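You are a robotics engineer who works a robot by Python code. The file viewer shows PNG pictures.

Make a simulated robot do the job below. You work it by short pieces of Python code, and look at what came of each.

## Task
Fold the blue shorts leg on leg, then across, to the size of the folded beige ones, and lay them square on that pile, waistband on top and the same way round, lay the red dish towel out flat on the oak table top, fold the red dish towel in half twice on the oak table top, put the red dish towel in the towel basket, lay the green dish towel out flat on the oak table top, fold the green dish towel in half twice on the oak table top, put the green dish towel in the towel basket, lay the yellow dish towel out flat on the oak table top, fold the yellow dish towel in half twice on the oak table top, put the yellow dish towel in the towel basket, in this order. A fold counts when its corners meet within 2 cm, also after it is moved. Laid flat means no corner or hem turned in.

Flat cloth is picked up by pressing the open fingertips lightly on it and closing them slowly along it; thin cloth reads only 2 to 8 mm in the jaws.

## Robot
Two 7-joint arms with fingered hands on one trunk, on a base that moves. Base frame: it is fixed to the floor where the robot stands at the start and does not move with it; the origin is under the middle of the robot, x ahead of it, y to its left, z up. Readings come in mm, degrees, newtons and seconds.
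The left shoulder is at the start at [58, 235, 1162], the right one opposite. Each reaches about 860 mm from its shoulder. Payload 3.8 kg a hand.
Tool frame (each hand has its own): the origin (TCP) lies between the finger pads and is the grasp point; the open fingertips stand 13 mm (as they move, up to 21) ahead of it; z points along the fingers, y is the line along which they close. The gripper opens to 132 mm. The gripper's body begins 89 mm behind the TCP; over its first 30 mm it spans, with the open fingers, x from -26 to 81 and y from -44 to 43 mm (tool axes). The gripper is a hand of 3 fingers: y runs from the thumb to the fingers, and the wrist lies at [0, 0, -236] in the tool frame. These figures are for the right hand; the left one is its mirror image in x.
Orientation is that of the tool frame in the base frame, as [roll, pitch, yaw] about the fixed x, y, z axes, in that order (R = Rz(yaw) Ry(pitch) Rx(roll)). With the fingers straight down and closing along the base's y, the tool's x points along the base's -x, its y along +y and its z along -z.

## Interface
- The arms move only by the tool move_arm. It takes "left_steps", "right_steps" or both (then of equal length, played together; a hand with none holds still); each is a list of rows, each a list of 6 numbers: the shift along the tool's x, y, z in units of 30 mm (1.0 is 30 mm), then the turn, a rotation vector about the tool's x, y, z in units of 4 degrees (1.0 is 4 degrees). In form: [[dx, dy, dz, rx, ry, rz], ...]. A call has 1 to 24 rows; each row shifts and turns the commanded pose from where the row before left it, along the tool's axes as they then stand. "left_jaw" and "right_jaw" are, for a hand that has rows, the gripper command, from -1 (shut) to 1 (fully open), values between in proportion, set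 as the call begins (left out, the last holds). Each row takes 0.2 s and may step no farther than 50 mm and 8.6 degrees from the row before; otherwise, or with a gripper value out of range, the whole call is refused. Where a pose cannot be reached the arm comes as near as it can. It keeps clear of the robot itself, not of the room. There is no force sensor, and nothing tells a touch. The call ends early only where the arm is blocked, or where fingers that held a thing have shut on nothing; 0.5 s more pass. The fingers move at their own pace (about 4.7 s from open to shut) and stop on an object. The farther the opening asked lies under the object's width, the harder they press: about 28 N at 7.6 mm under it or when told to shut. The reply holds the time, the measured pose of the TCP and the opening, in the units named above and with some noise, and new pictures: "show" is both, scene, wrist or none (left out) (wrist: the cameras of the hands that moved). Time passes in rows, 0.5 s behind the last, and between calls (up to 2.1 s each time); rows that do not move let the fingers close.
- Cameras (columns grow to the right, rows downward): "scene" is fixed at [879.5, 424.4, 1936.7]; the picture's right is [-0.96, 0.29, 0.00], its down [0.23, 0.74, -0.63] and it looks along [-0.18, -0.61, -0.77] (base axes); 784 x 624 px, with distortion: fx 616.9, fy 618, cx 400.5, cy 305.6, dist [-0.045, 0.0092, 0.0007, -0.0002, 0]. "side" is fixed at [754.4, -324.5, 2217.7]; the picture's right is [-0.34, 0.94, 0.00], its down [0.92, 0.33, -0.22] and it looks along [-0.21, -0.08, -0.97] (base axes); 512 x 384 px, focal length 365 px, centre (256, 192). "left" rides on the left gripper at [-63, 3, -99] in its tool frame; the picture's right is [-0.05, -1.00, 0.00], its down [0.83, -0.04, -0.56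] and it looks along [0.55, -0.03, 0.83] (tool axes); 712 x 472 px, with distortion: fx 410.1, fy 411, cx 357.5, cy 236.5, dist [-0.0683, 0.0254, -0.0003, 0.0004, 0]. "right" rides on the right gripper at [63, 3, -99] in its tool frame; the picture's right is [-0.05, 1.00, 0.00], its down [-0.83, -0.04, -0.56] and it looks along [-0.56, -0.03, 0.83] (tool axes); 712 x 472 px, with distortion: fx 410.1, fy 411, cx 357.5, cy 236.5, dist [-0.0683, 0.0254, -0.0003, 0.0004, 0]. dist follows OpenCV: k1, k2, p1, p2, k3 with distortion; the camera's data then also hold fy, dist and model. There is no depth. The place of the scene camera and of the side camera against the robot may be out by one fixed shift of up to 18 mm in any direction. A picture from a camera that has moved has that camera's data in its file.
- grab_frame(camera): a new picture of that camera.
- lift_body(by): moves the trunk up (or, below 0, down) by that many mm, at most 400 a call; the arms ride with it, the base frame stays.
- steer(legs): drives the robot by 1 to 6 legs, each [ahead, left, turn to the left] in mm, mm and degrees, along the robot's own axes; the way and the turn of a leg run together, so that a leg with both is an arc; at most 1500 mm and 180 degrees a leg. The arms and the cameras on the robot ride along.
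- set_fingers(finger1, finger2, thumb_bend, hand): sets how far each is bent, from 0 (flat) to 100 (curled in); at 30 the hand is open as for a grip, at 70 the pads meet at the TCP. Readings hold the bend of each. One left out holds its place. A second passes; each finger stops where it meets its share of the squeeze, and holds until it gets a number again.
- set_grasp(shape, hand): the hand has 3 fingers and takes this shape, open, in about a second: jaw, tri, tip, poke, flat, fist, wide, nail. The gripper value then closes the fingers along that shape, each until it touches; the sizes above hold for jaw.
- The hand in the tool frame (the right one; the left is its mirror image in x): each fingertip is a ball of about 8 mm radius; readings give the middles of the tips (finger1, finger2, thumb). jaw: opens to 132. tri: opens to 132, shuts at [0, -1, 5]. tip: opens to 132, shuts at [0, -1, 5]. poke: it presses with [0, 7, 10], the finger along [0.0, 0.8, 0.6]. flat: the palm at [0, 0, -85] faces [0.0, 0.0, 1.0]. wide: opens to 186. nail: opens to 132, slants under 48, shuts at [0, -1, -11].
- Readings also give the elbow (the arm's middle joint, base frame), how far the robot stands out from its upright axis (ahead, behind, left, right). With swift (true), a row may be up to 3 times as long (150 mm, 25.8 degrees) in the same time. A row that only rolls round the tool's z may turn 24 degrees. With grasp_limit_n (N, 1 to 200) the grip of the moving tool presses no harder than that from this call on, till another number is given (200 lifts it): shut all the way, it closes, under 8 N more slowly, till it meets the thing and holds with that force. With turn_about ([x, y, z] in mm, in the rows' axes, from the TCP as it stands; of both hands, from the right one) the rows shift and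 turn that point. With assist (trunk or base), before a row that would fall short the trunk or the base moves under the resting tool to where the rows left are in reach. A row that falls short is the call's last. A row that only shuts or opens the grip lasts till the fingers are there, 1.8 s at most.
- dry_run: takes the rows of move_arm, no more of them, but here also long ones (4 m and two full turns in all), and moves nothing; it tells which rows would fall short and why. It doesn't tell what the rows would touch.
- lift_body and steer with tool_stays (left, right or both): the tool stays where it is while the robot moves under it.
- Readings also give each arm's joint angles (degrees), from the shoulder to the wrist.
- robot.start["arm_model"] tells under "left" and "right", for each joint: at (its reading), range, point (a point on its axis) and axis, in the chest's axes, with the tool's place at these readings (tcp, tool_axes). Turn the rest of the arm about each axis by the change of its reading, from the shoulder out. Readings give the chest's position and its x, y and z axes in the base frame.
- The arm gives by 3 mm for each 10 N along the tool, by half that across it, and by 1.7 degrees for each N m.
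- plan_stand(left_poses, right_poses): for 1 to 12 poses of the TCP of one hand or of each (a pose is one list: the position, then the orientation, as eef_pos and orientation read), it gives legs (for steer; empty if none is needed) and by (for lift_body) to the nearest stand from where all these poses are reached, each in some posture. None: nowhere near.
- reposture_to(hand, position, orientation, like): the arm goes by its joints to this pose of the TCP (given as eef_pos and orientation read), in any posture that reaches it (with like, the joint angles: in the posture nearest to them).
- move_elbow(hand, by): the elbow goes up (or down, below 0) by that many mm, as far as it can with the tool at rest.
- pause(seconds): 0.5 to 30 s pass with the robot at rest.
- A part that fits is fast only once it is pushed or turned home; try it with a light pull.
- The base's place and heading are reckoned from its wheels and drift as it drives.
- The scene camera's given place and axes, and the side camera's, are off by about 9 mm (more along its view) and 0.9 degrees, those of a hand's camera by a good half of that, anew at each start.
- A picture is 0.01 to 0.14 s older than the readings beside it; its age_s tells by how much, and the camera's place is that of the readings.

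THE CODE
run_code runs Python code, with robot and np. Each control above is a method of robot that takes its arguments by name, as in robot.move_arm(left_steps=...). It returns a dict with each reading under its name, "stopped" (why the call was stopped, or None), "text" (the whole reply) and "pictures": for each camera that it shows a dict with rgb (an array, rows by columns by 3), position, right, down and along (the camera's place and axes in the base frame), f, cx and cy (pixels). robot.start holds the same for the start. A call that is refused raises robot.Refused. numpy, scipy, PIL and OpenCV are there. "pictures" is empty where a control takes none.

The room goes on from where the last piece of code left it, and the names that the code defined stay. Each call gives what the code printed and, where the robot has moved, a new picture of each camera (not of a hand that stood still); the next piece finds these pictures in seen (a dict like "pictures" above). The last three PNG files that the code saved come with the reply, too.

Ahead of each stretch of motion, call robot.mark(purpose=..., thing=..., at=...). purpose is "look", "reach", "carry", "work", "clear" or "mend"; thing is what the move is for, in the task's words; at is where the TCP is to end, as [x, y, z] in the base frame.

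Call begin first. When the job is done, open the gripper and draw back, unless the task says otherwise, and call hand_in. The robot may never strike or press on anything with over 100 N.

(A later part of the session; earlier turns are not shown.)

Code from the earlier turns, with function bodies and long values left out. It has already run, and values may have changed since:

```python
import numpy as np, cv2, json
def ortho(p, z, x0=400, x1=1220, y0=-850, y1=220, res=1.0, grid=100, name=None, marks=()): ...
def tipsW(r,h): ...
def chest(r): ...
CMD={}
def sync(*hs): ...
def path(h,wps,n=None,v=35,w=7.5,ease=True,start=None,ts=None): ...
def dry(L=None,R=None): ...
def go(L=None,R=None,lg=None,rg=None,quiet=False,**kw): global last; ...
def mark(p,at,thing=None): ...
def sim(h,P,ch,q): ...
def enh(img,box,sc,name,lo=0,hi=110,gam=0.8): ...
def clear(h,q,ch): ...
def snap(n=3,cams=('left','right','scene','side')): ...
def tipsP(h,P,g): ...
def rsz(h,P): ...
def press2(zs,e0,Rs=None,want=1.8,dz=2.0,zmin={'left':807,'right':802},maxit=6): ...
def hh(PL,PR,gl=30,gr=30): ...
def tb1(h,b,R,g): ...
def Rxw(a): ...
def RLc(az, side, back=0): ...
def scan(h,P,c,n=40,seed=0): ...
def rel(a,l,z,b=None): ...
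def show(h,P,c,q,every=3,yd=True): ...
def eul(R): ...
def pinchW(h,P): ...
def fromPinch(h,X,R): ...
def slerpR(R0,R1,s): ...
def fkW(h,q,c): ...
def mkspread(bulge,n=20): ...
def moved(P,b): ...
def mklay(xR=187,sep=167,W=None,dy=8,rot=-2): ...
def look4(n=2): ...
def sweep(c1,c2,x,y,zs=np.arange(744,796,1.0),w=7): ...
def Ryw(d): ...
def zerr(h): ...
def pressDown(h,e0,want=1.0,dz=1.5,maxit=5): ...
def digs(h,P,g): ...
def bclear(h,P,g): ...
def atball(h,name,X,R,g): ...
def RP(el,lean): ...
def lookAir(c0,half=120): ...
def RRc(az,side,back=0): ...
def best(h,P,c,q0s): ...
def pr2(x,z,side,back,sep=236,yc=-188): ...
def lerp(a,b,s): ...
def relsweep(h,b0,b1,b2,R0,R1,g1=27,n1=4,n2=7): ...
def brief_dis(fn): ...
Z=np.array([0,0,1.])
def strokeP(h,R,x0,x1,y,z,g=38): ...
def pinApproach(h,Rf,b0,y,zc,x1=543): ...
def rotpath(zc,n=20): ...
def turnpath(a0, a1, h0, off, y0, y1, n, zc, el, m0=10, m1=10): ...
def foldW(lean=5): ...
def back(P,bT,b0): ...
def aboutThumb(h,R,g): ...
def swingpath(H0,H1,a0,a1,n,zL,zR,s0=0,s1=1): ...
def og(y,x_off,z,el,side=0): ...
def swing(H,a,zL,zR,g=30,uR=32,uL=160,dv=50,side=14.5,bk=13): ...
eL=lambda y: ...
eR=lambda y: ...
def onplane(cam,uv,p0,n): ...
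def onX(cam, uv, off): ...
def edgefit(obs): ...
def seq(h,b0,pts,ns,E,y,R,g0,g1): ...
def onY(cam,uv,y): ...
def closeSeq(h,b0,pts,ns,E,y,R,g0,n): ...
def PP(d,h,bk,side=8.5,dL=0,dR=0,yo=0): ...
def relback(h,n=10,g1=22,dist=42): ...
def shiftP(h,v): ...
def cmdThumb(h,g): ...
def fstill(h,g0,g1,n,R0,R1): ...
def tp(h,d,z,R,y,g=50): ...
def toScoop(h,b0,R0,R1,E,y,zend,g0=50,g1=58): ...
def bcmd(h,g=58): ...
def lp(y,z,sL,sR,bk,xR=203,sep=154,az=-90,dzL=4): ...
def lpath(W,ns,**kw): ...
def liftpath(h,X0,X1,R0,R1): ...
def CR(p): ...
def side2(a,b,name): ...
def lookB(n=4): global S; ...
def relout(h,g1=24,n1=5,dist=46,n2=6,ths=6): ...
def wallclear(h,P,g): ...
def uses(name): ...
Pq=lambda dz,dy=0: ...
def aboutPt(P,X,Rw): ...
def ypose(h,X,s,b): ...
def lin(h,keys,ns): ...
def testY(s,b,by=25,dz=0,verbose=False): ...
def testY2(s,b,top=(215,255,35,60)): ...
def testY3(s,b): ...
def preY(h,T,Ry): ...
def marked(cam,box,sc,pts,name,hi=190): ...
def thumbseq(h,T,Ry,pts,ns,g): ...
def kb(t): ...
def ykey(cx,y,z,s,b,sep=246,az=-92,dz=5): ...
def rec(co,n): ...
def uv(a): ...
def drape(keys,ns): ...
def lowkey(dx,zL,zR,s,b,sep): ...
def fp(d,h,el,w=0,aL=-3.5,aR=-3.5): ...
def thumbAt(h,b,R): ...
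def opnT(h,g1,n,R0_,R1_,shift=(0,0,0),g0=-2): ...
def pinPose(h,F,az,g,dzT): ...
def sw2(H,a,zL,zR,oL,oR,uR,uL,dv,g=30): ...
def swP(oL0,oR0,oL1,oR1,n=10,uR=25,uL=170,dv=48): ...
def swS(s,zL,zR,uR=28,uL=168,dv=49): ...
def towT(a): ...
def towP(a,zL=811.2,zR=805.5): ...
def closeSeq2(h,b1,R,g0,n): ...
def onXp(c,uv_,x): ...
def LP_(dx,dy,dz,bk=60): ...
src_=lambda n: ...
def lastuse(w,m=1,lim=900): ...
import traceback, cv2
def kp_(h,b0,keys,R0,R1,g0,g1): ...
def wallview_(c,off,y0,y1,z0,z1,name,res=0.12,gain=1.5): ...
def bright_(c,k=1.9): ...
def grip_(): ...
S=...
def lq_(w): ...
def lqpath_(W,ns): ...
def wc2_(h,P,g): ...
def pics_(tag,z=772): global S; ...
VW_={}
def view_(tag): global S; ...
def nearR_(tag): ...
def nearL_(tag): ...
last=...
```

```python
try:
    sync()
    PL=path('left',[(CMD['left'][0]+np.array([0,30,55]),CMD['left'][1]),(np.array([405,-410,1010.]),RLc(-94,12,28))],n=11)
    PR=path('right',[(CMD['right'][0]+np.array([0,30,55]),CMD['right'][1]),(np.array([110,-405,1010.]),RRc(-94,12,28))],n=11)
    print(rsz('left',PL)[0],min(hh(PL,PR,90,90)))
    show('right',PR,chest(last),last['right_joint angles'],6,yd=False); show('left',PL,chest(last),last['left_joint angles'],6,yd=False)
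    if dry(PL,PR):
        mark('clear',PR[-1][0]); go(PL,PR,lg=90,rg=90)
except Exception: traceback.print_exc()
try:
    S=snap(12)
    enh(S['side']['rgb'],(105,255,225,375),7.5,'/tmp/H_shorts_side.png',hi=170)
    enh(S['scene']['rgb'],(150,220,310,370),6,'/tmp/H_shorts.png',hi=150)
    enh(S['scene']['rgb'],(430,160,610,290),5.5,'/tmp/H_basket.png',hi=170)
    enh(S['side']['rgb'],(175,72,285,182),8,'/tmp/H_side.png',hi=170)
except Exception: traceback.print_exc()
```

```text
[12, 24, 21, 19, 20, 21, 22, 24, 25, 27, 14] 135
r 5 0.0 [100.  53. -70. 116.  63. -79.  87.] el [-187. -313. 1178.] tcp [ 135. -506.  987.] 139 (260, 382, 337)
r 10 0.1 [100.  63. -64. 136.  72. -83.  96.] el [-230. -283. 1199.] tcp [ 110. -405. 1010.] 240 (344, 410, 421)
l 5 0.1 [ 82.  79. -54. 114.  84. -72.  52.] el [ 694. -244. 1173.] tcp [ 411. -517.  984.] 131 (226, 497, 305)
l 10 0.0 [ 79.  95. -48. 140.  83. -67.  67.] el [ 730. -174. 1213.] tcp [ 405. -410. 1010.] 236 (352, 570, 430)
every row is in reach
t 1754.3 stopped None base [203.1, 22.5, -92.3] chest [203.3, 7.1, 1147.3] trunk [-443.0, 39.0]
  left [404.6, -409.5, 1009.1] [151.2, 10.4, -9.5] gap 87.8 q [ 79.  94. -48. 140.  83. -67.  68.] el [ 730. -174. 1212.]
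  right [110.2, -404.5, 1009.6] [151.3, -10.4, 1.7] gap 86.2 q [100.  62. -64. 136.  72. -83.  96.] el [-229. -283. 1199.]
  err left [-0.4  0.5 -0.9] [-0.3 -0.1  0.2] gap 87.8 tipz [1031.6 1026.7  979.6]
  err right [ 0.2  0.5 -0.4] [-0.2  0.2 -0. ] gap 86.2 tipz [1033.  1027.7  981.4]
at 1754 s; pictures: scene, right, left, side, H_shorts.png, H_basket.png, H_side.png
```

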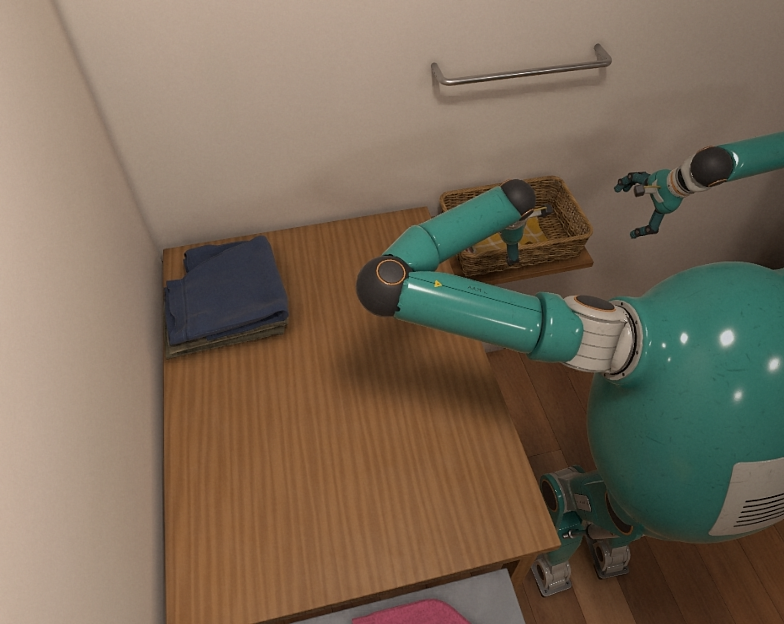

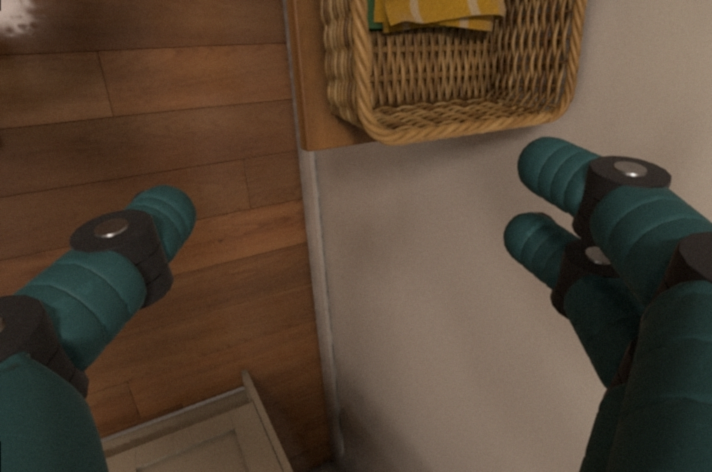

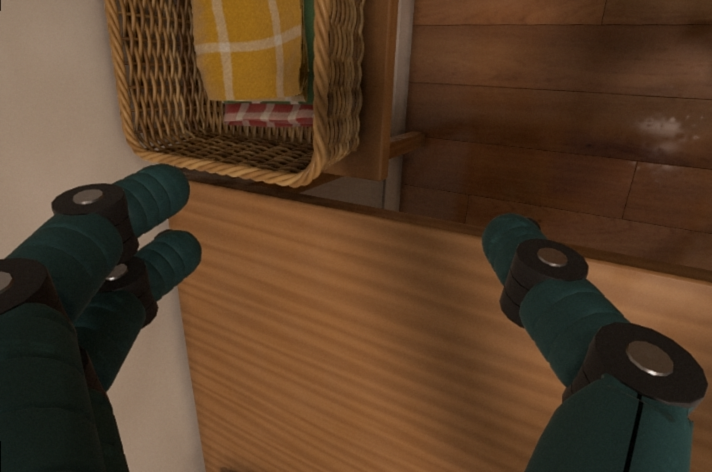

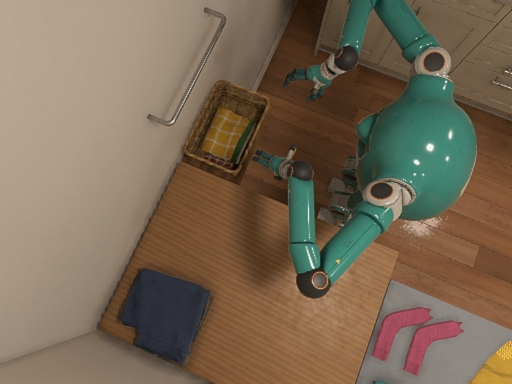

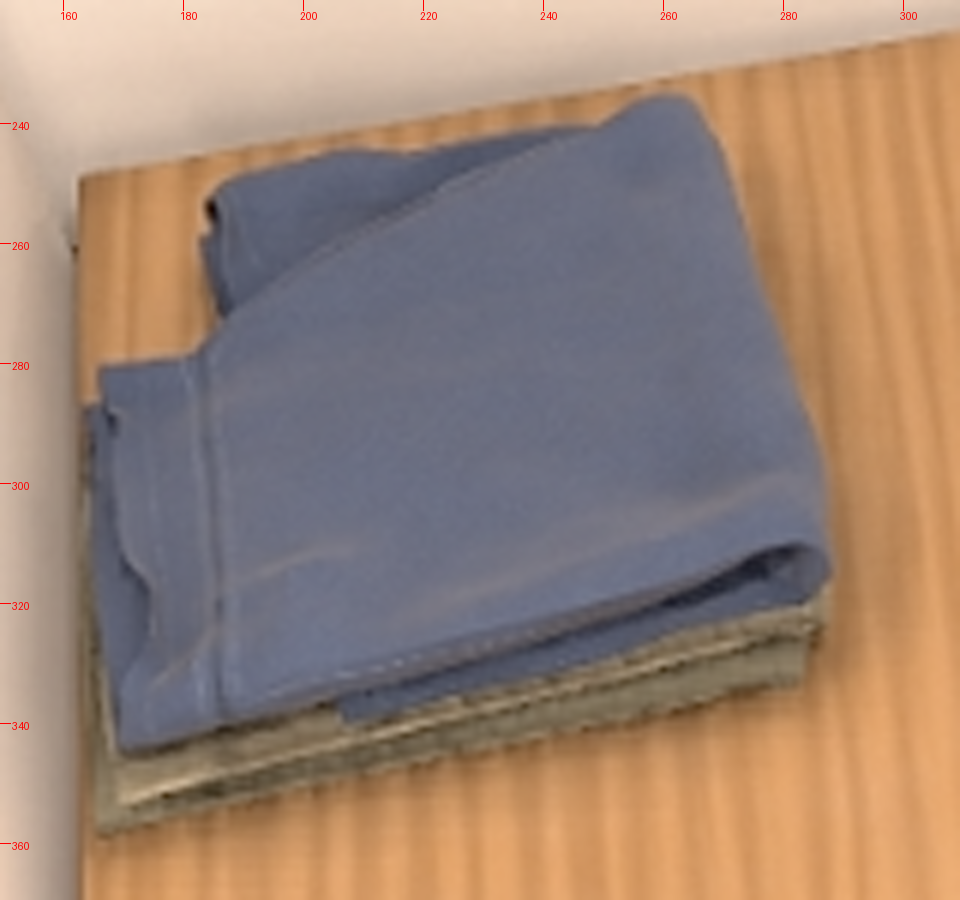

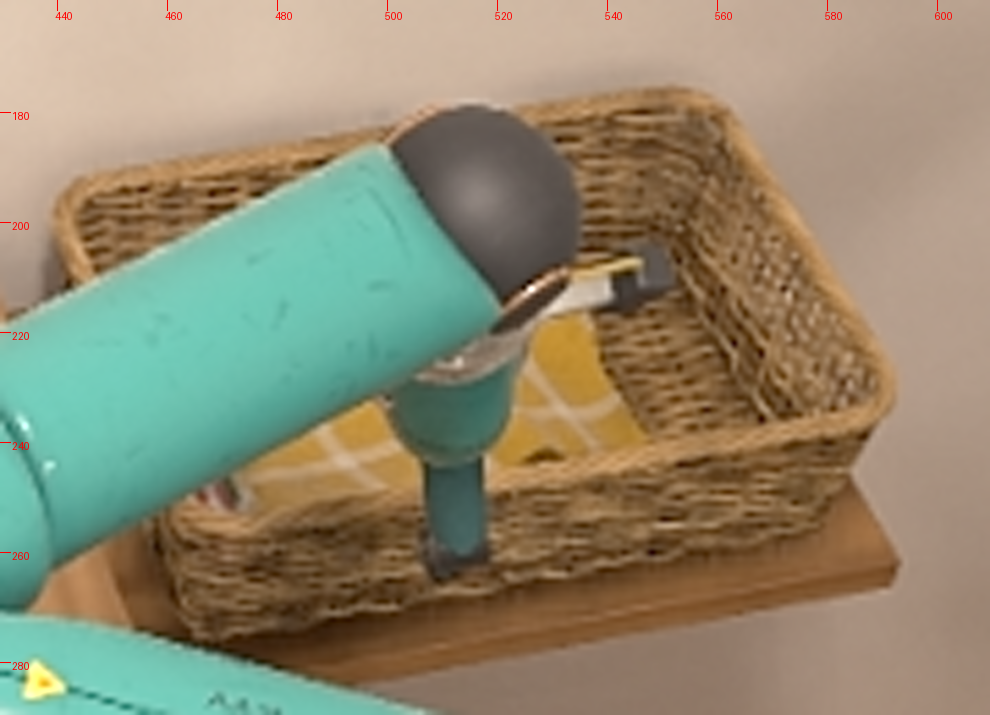

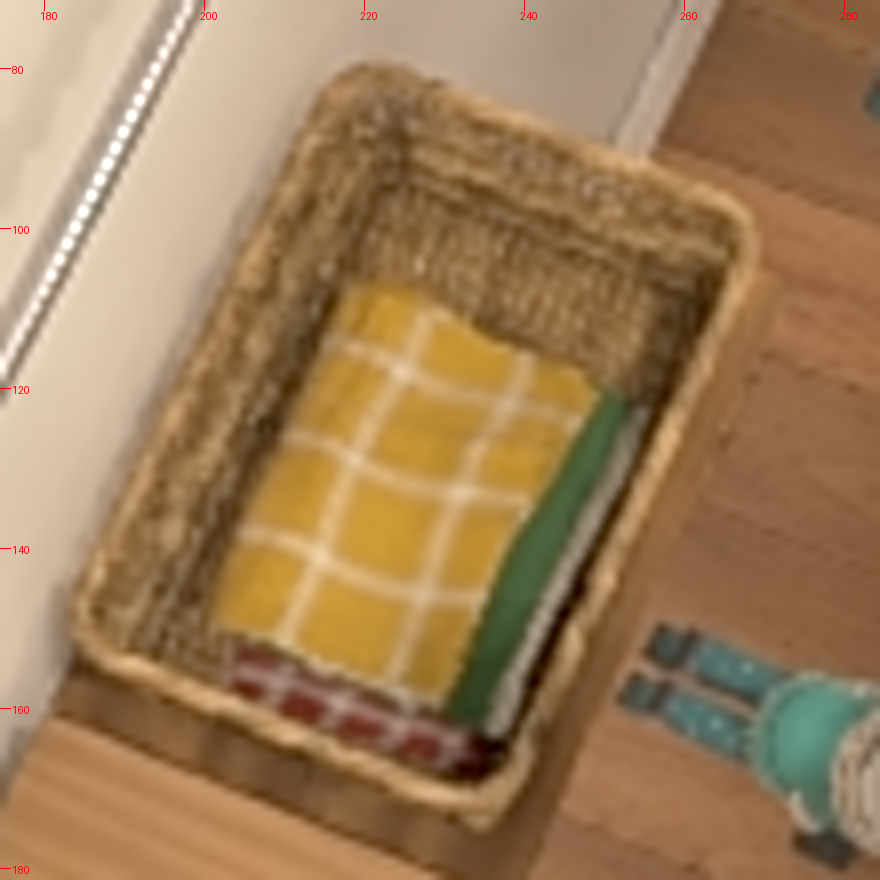

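Request:
hand_in()

```text
Handed in.
```

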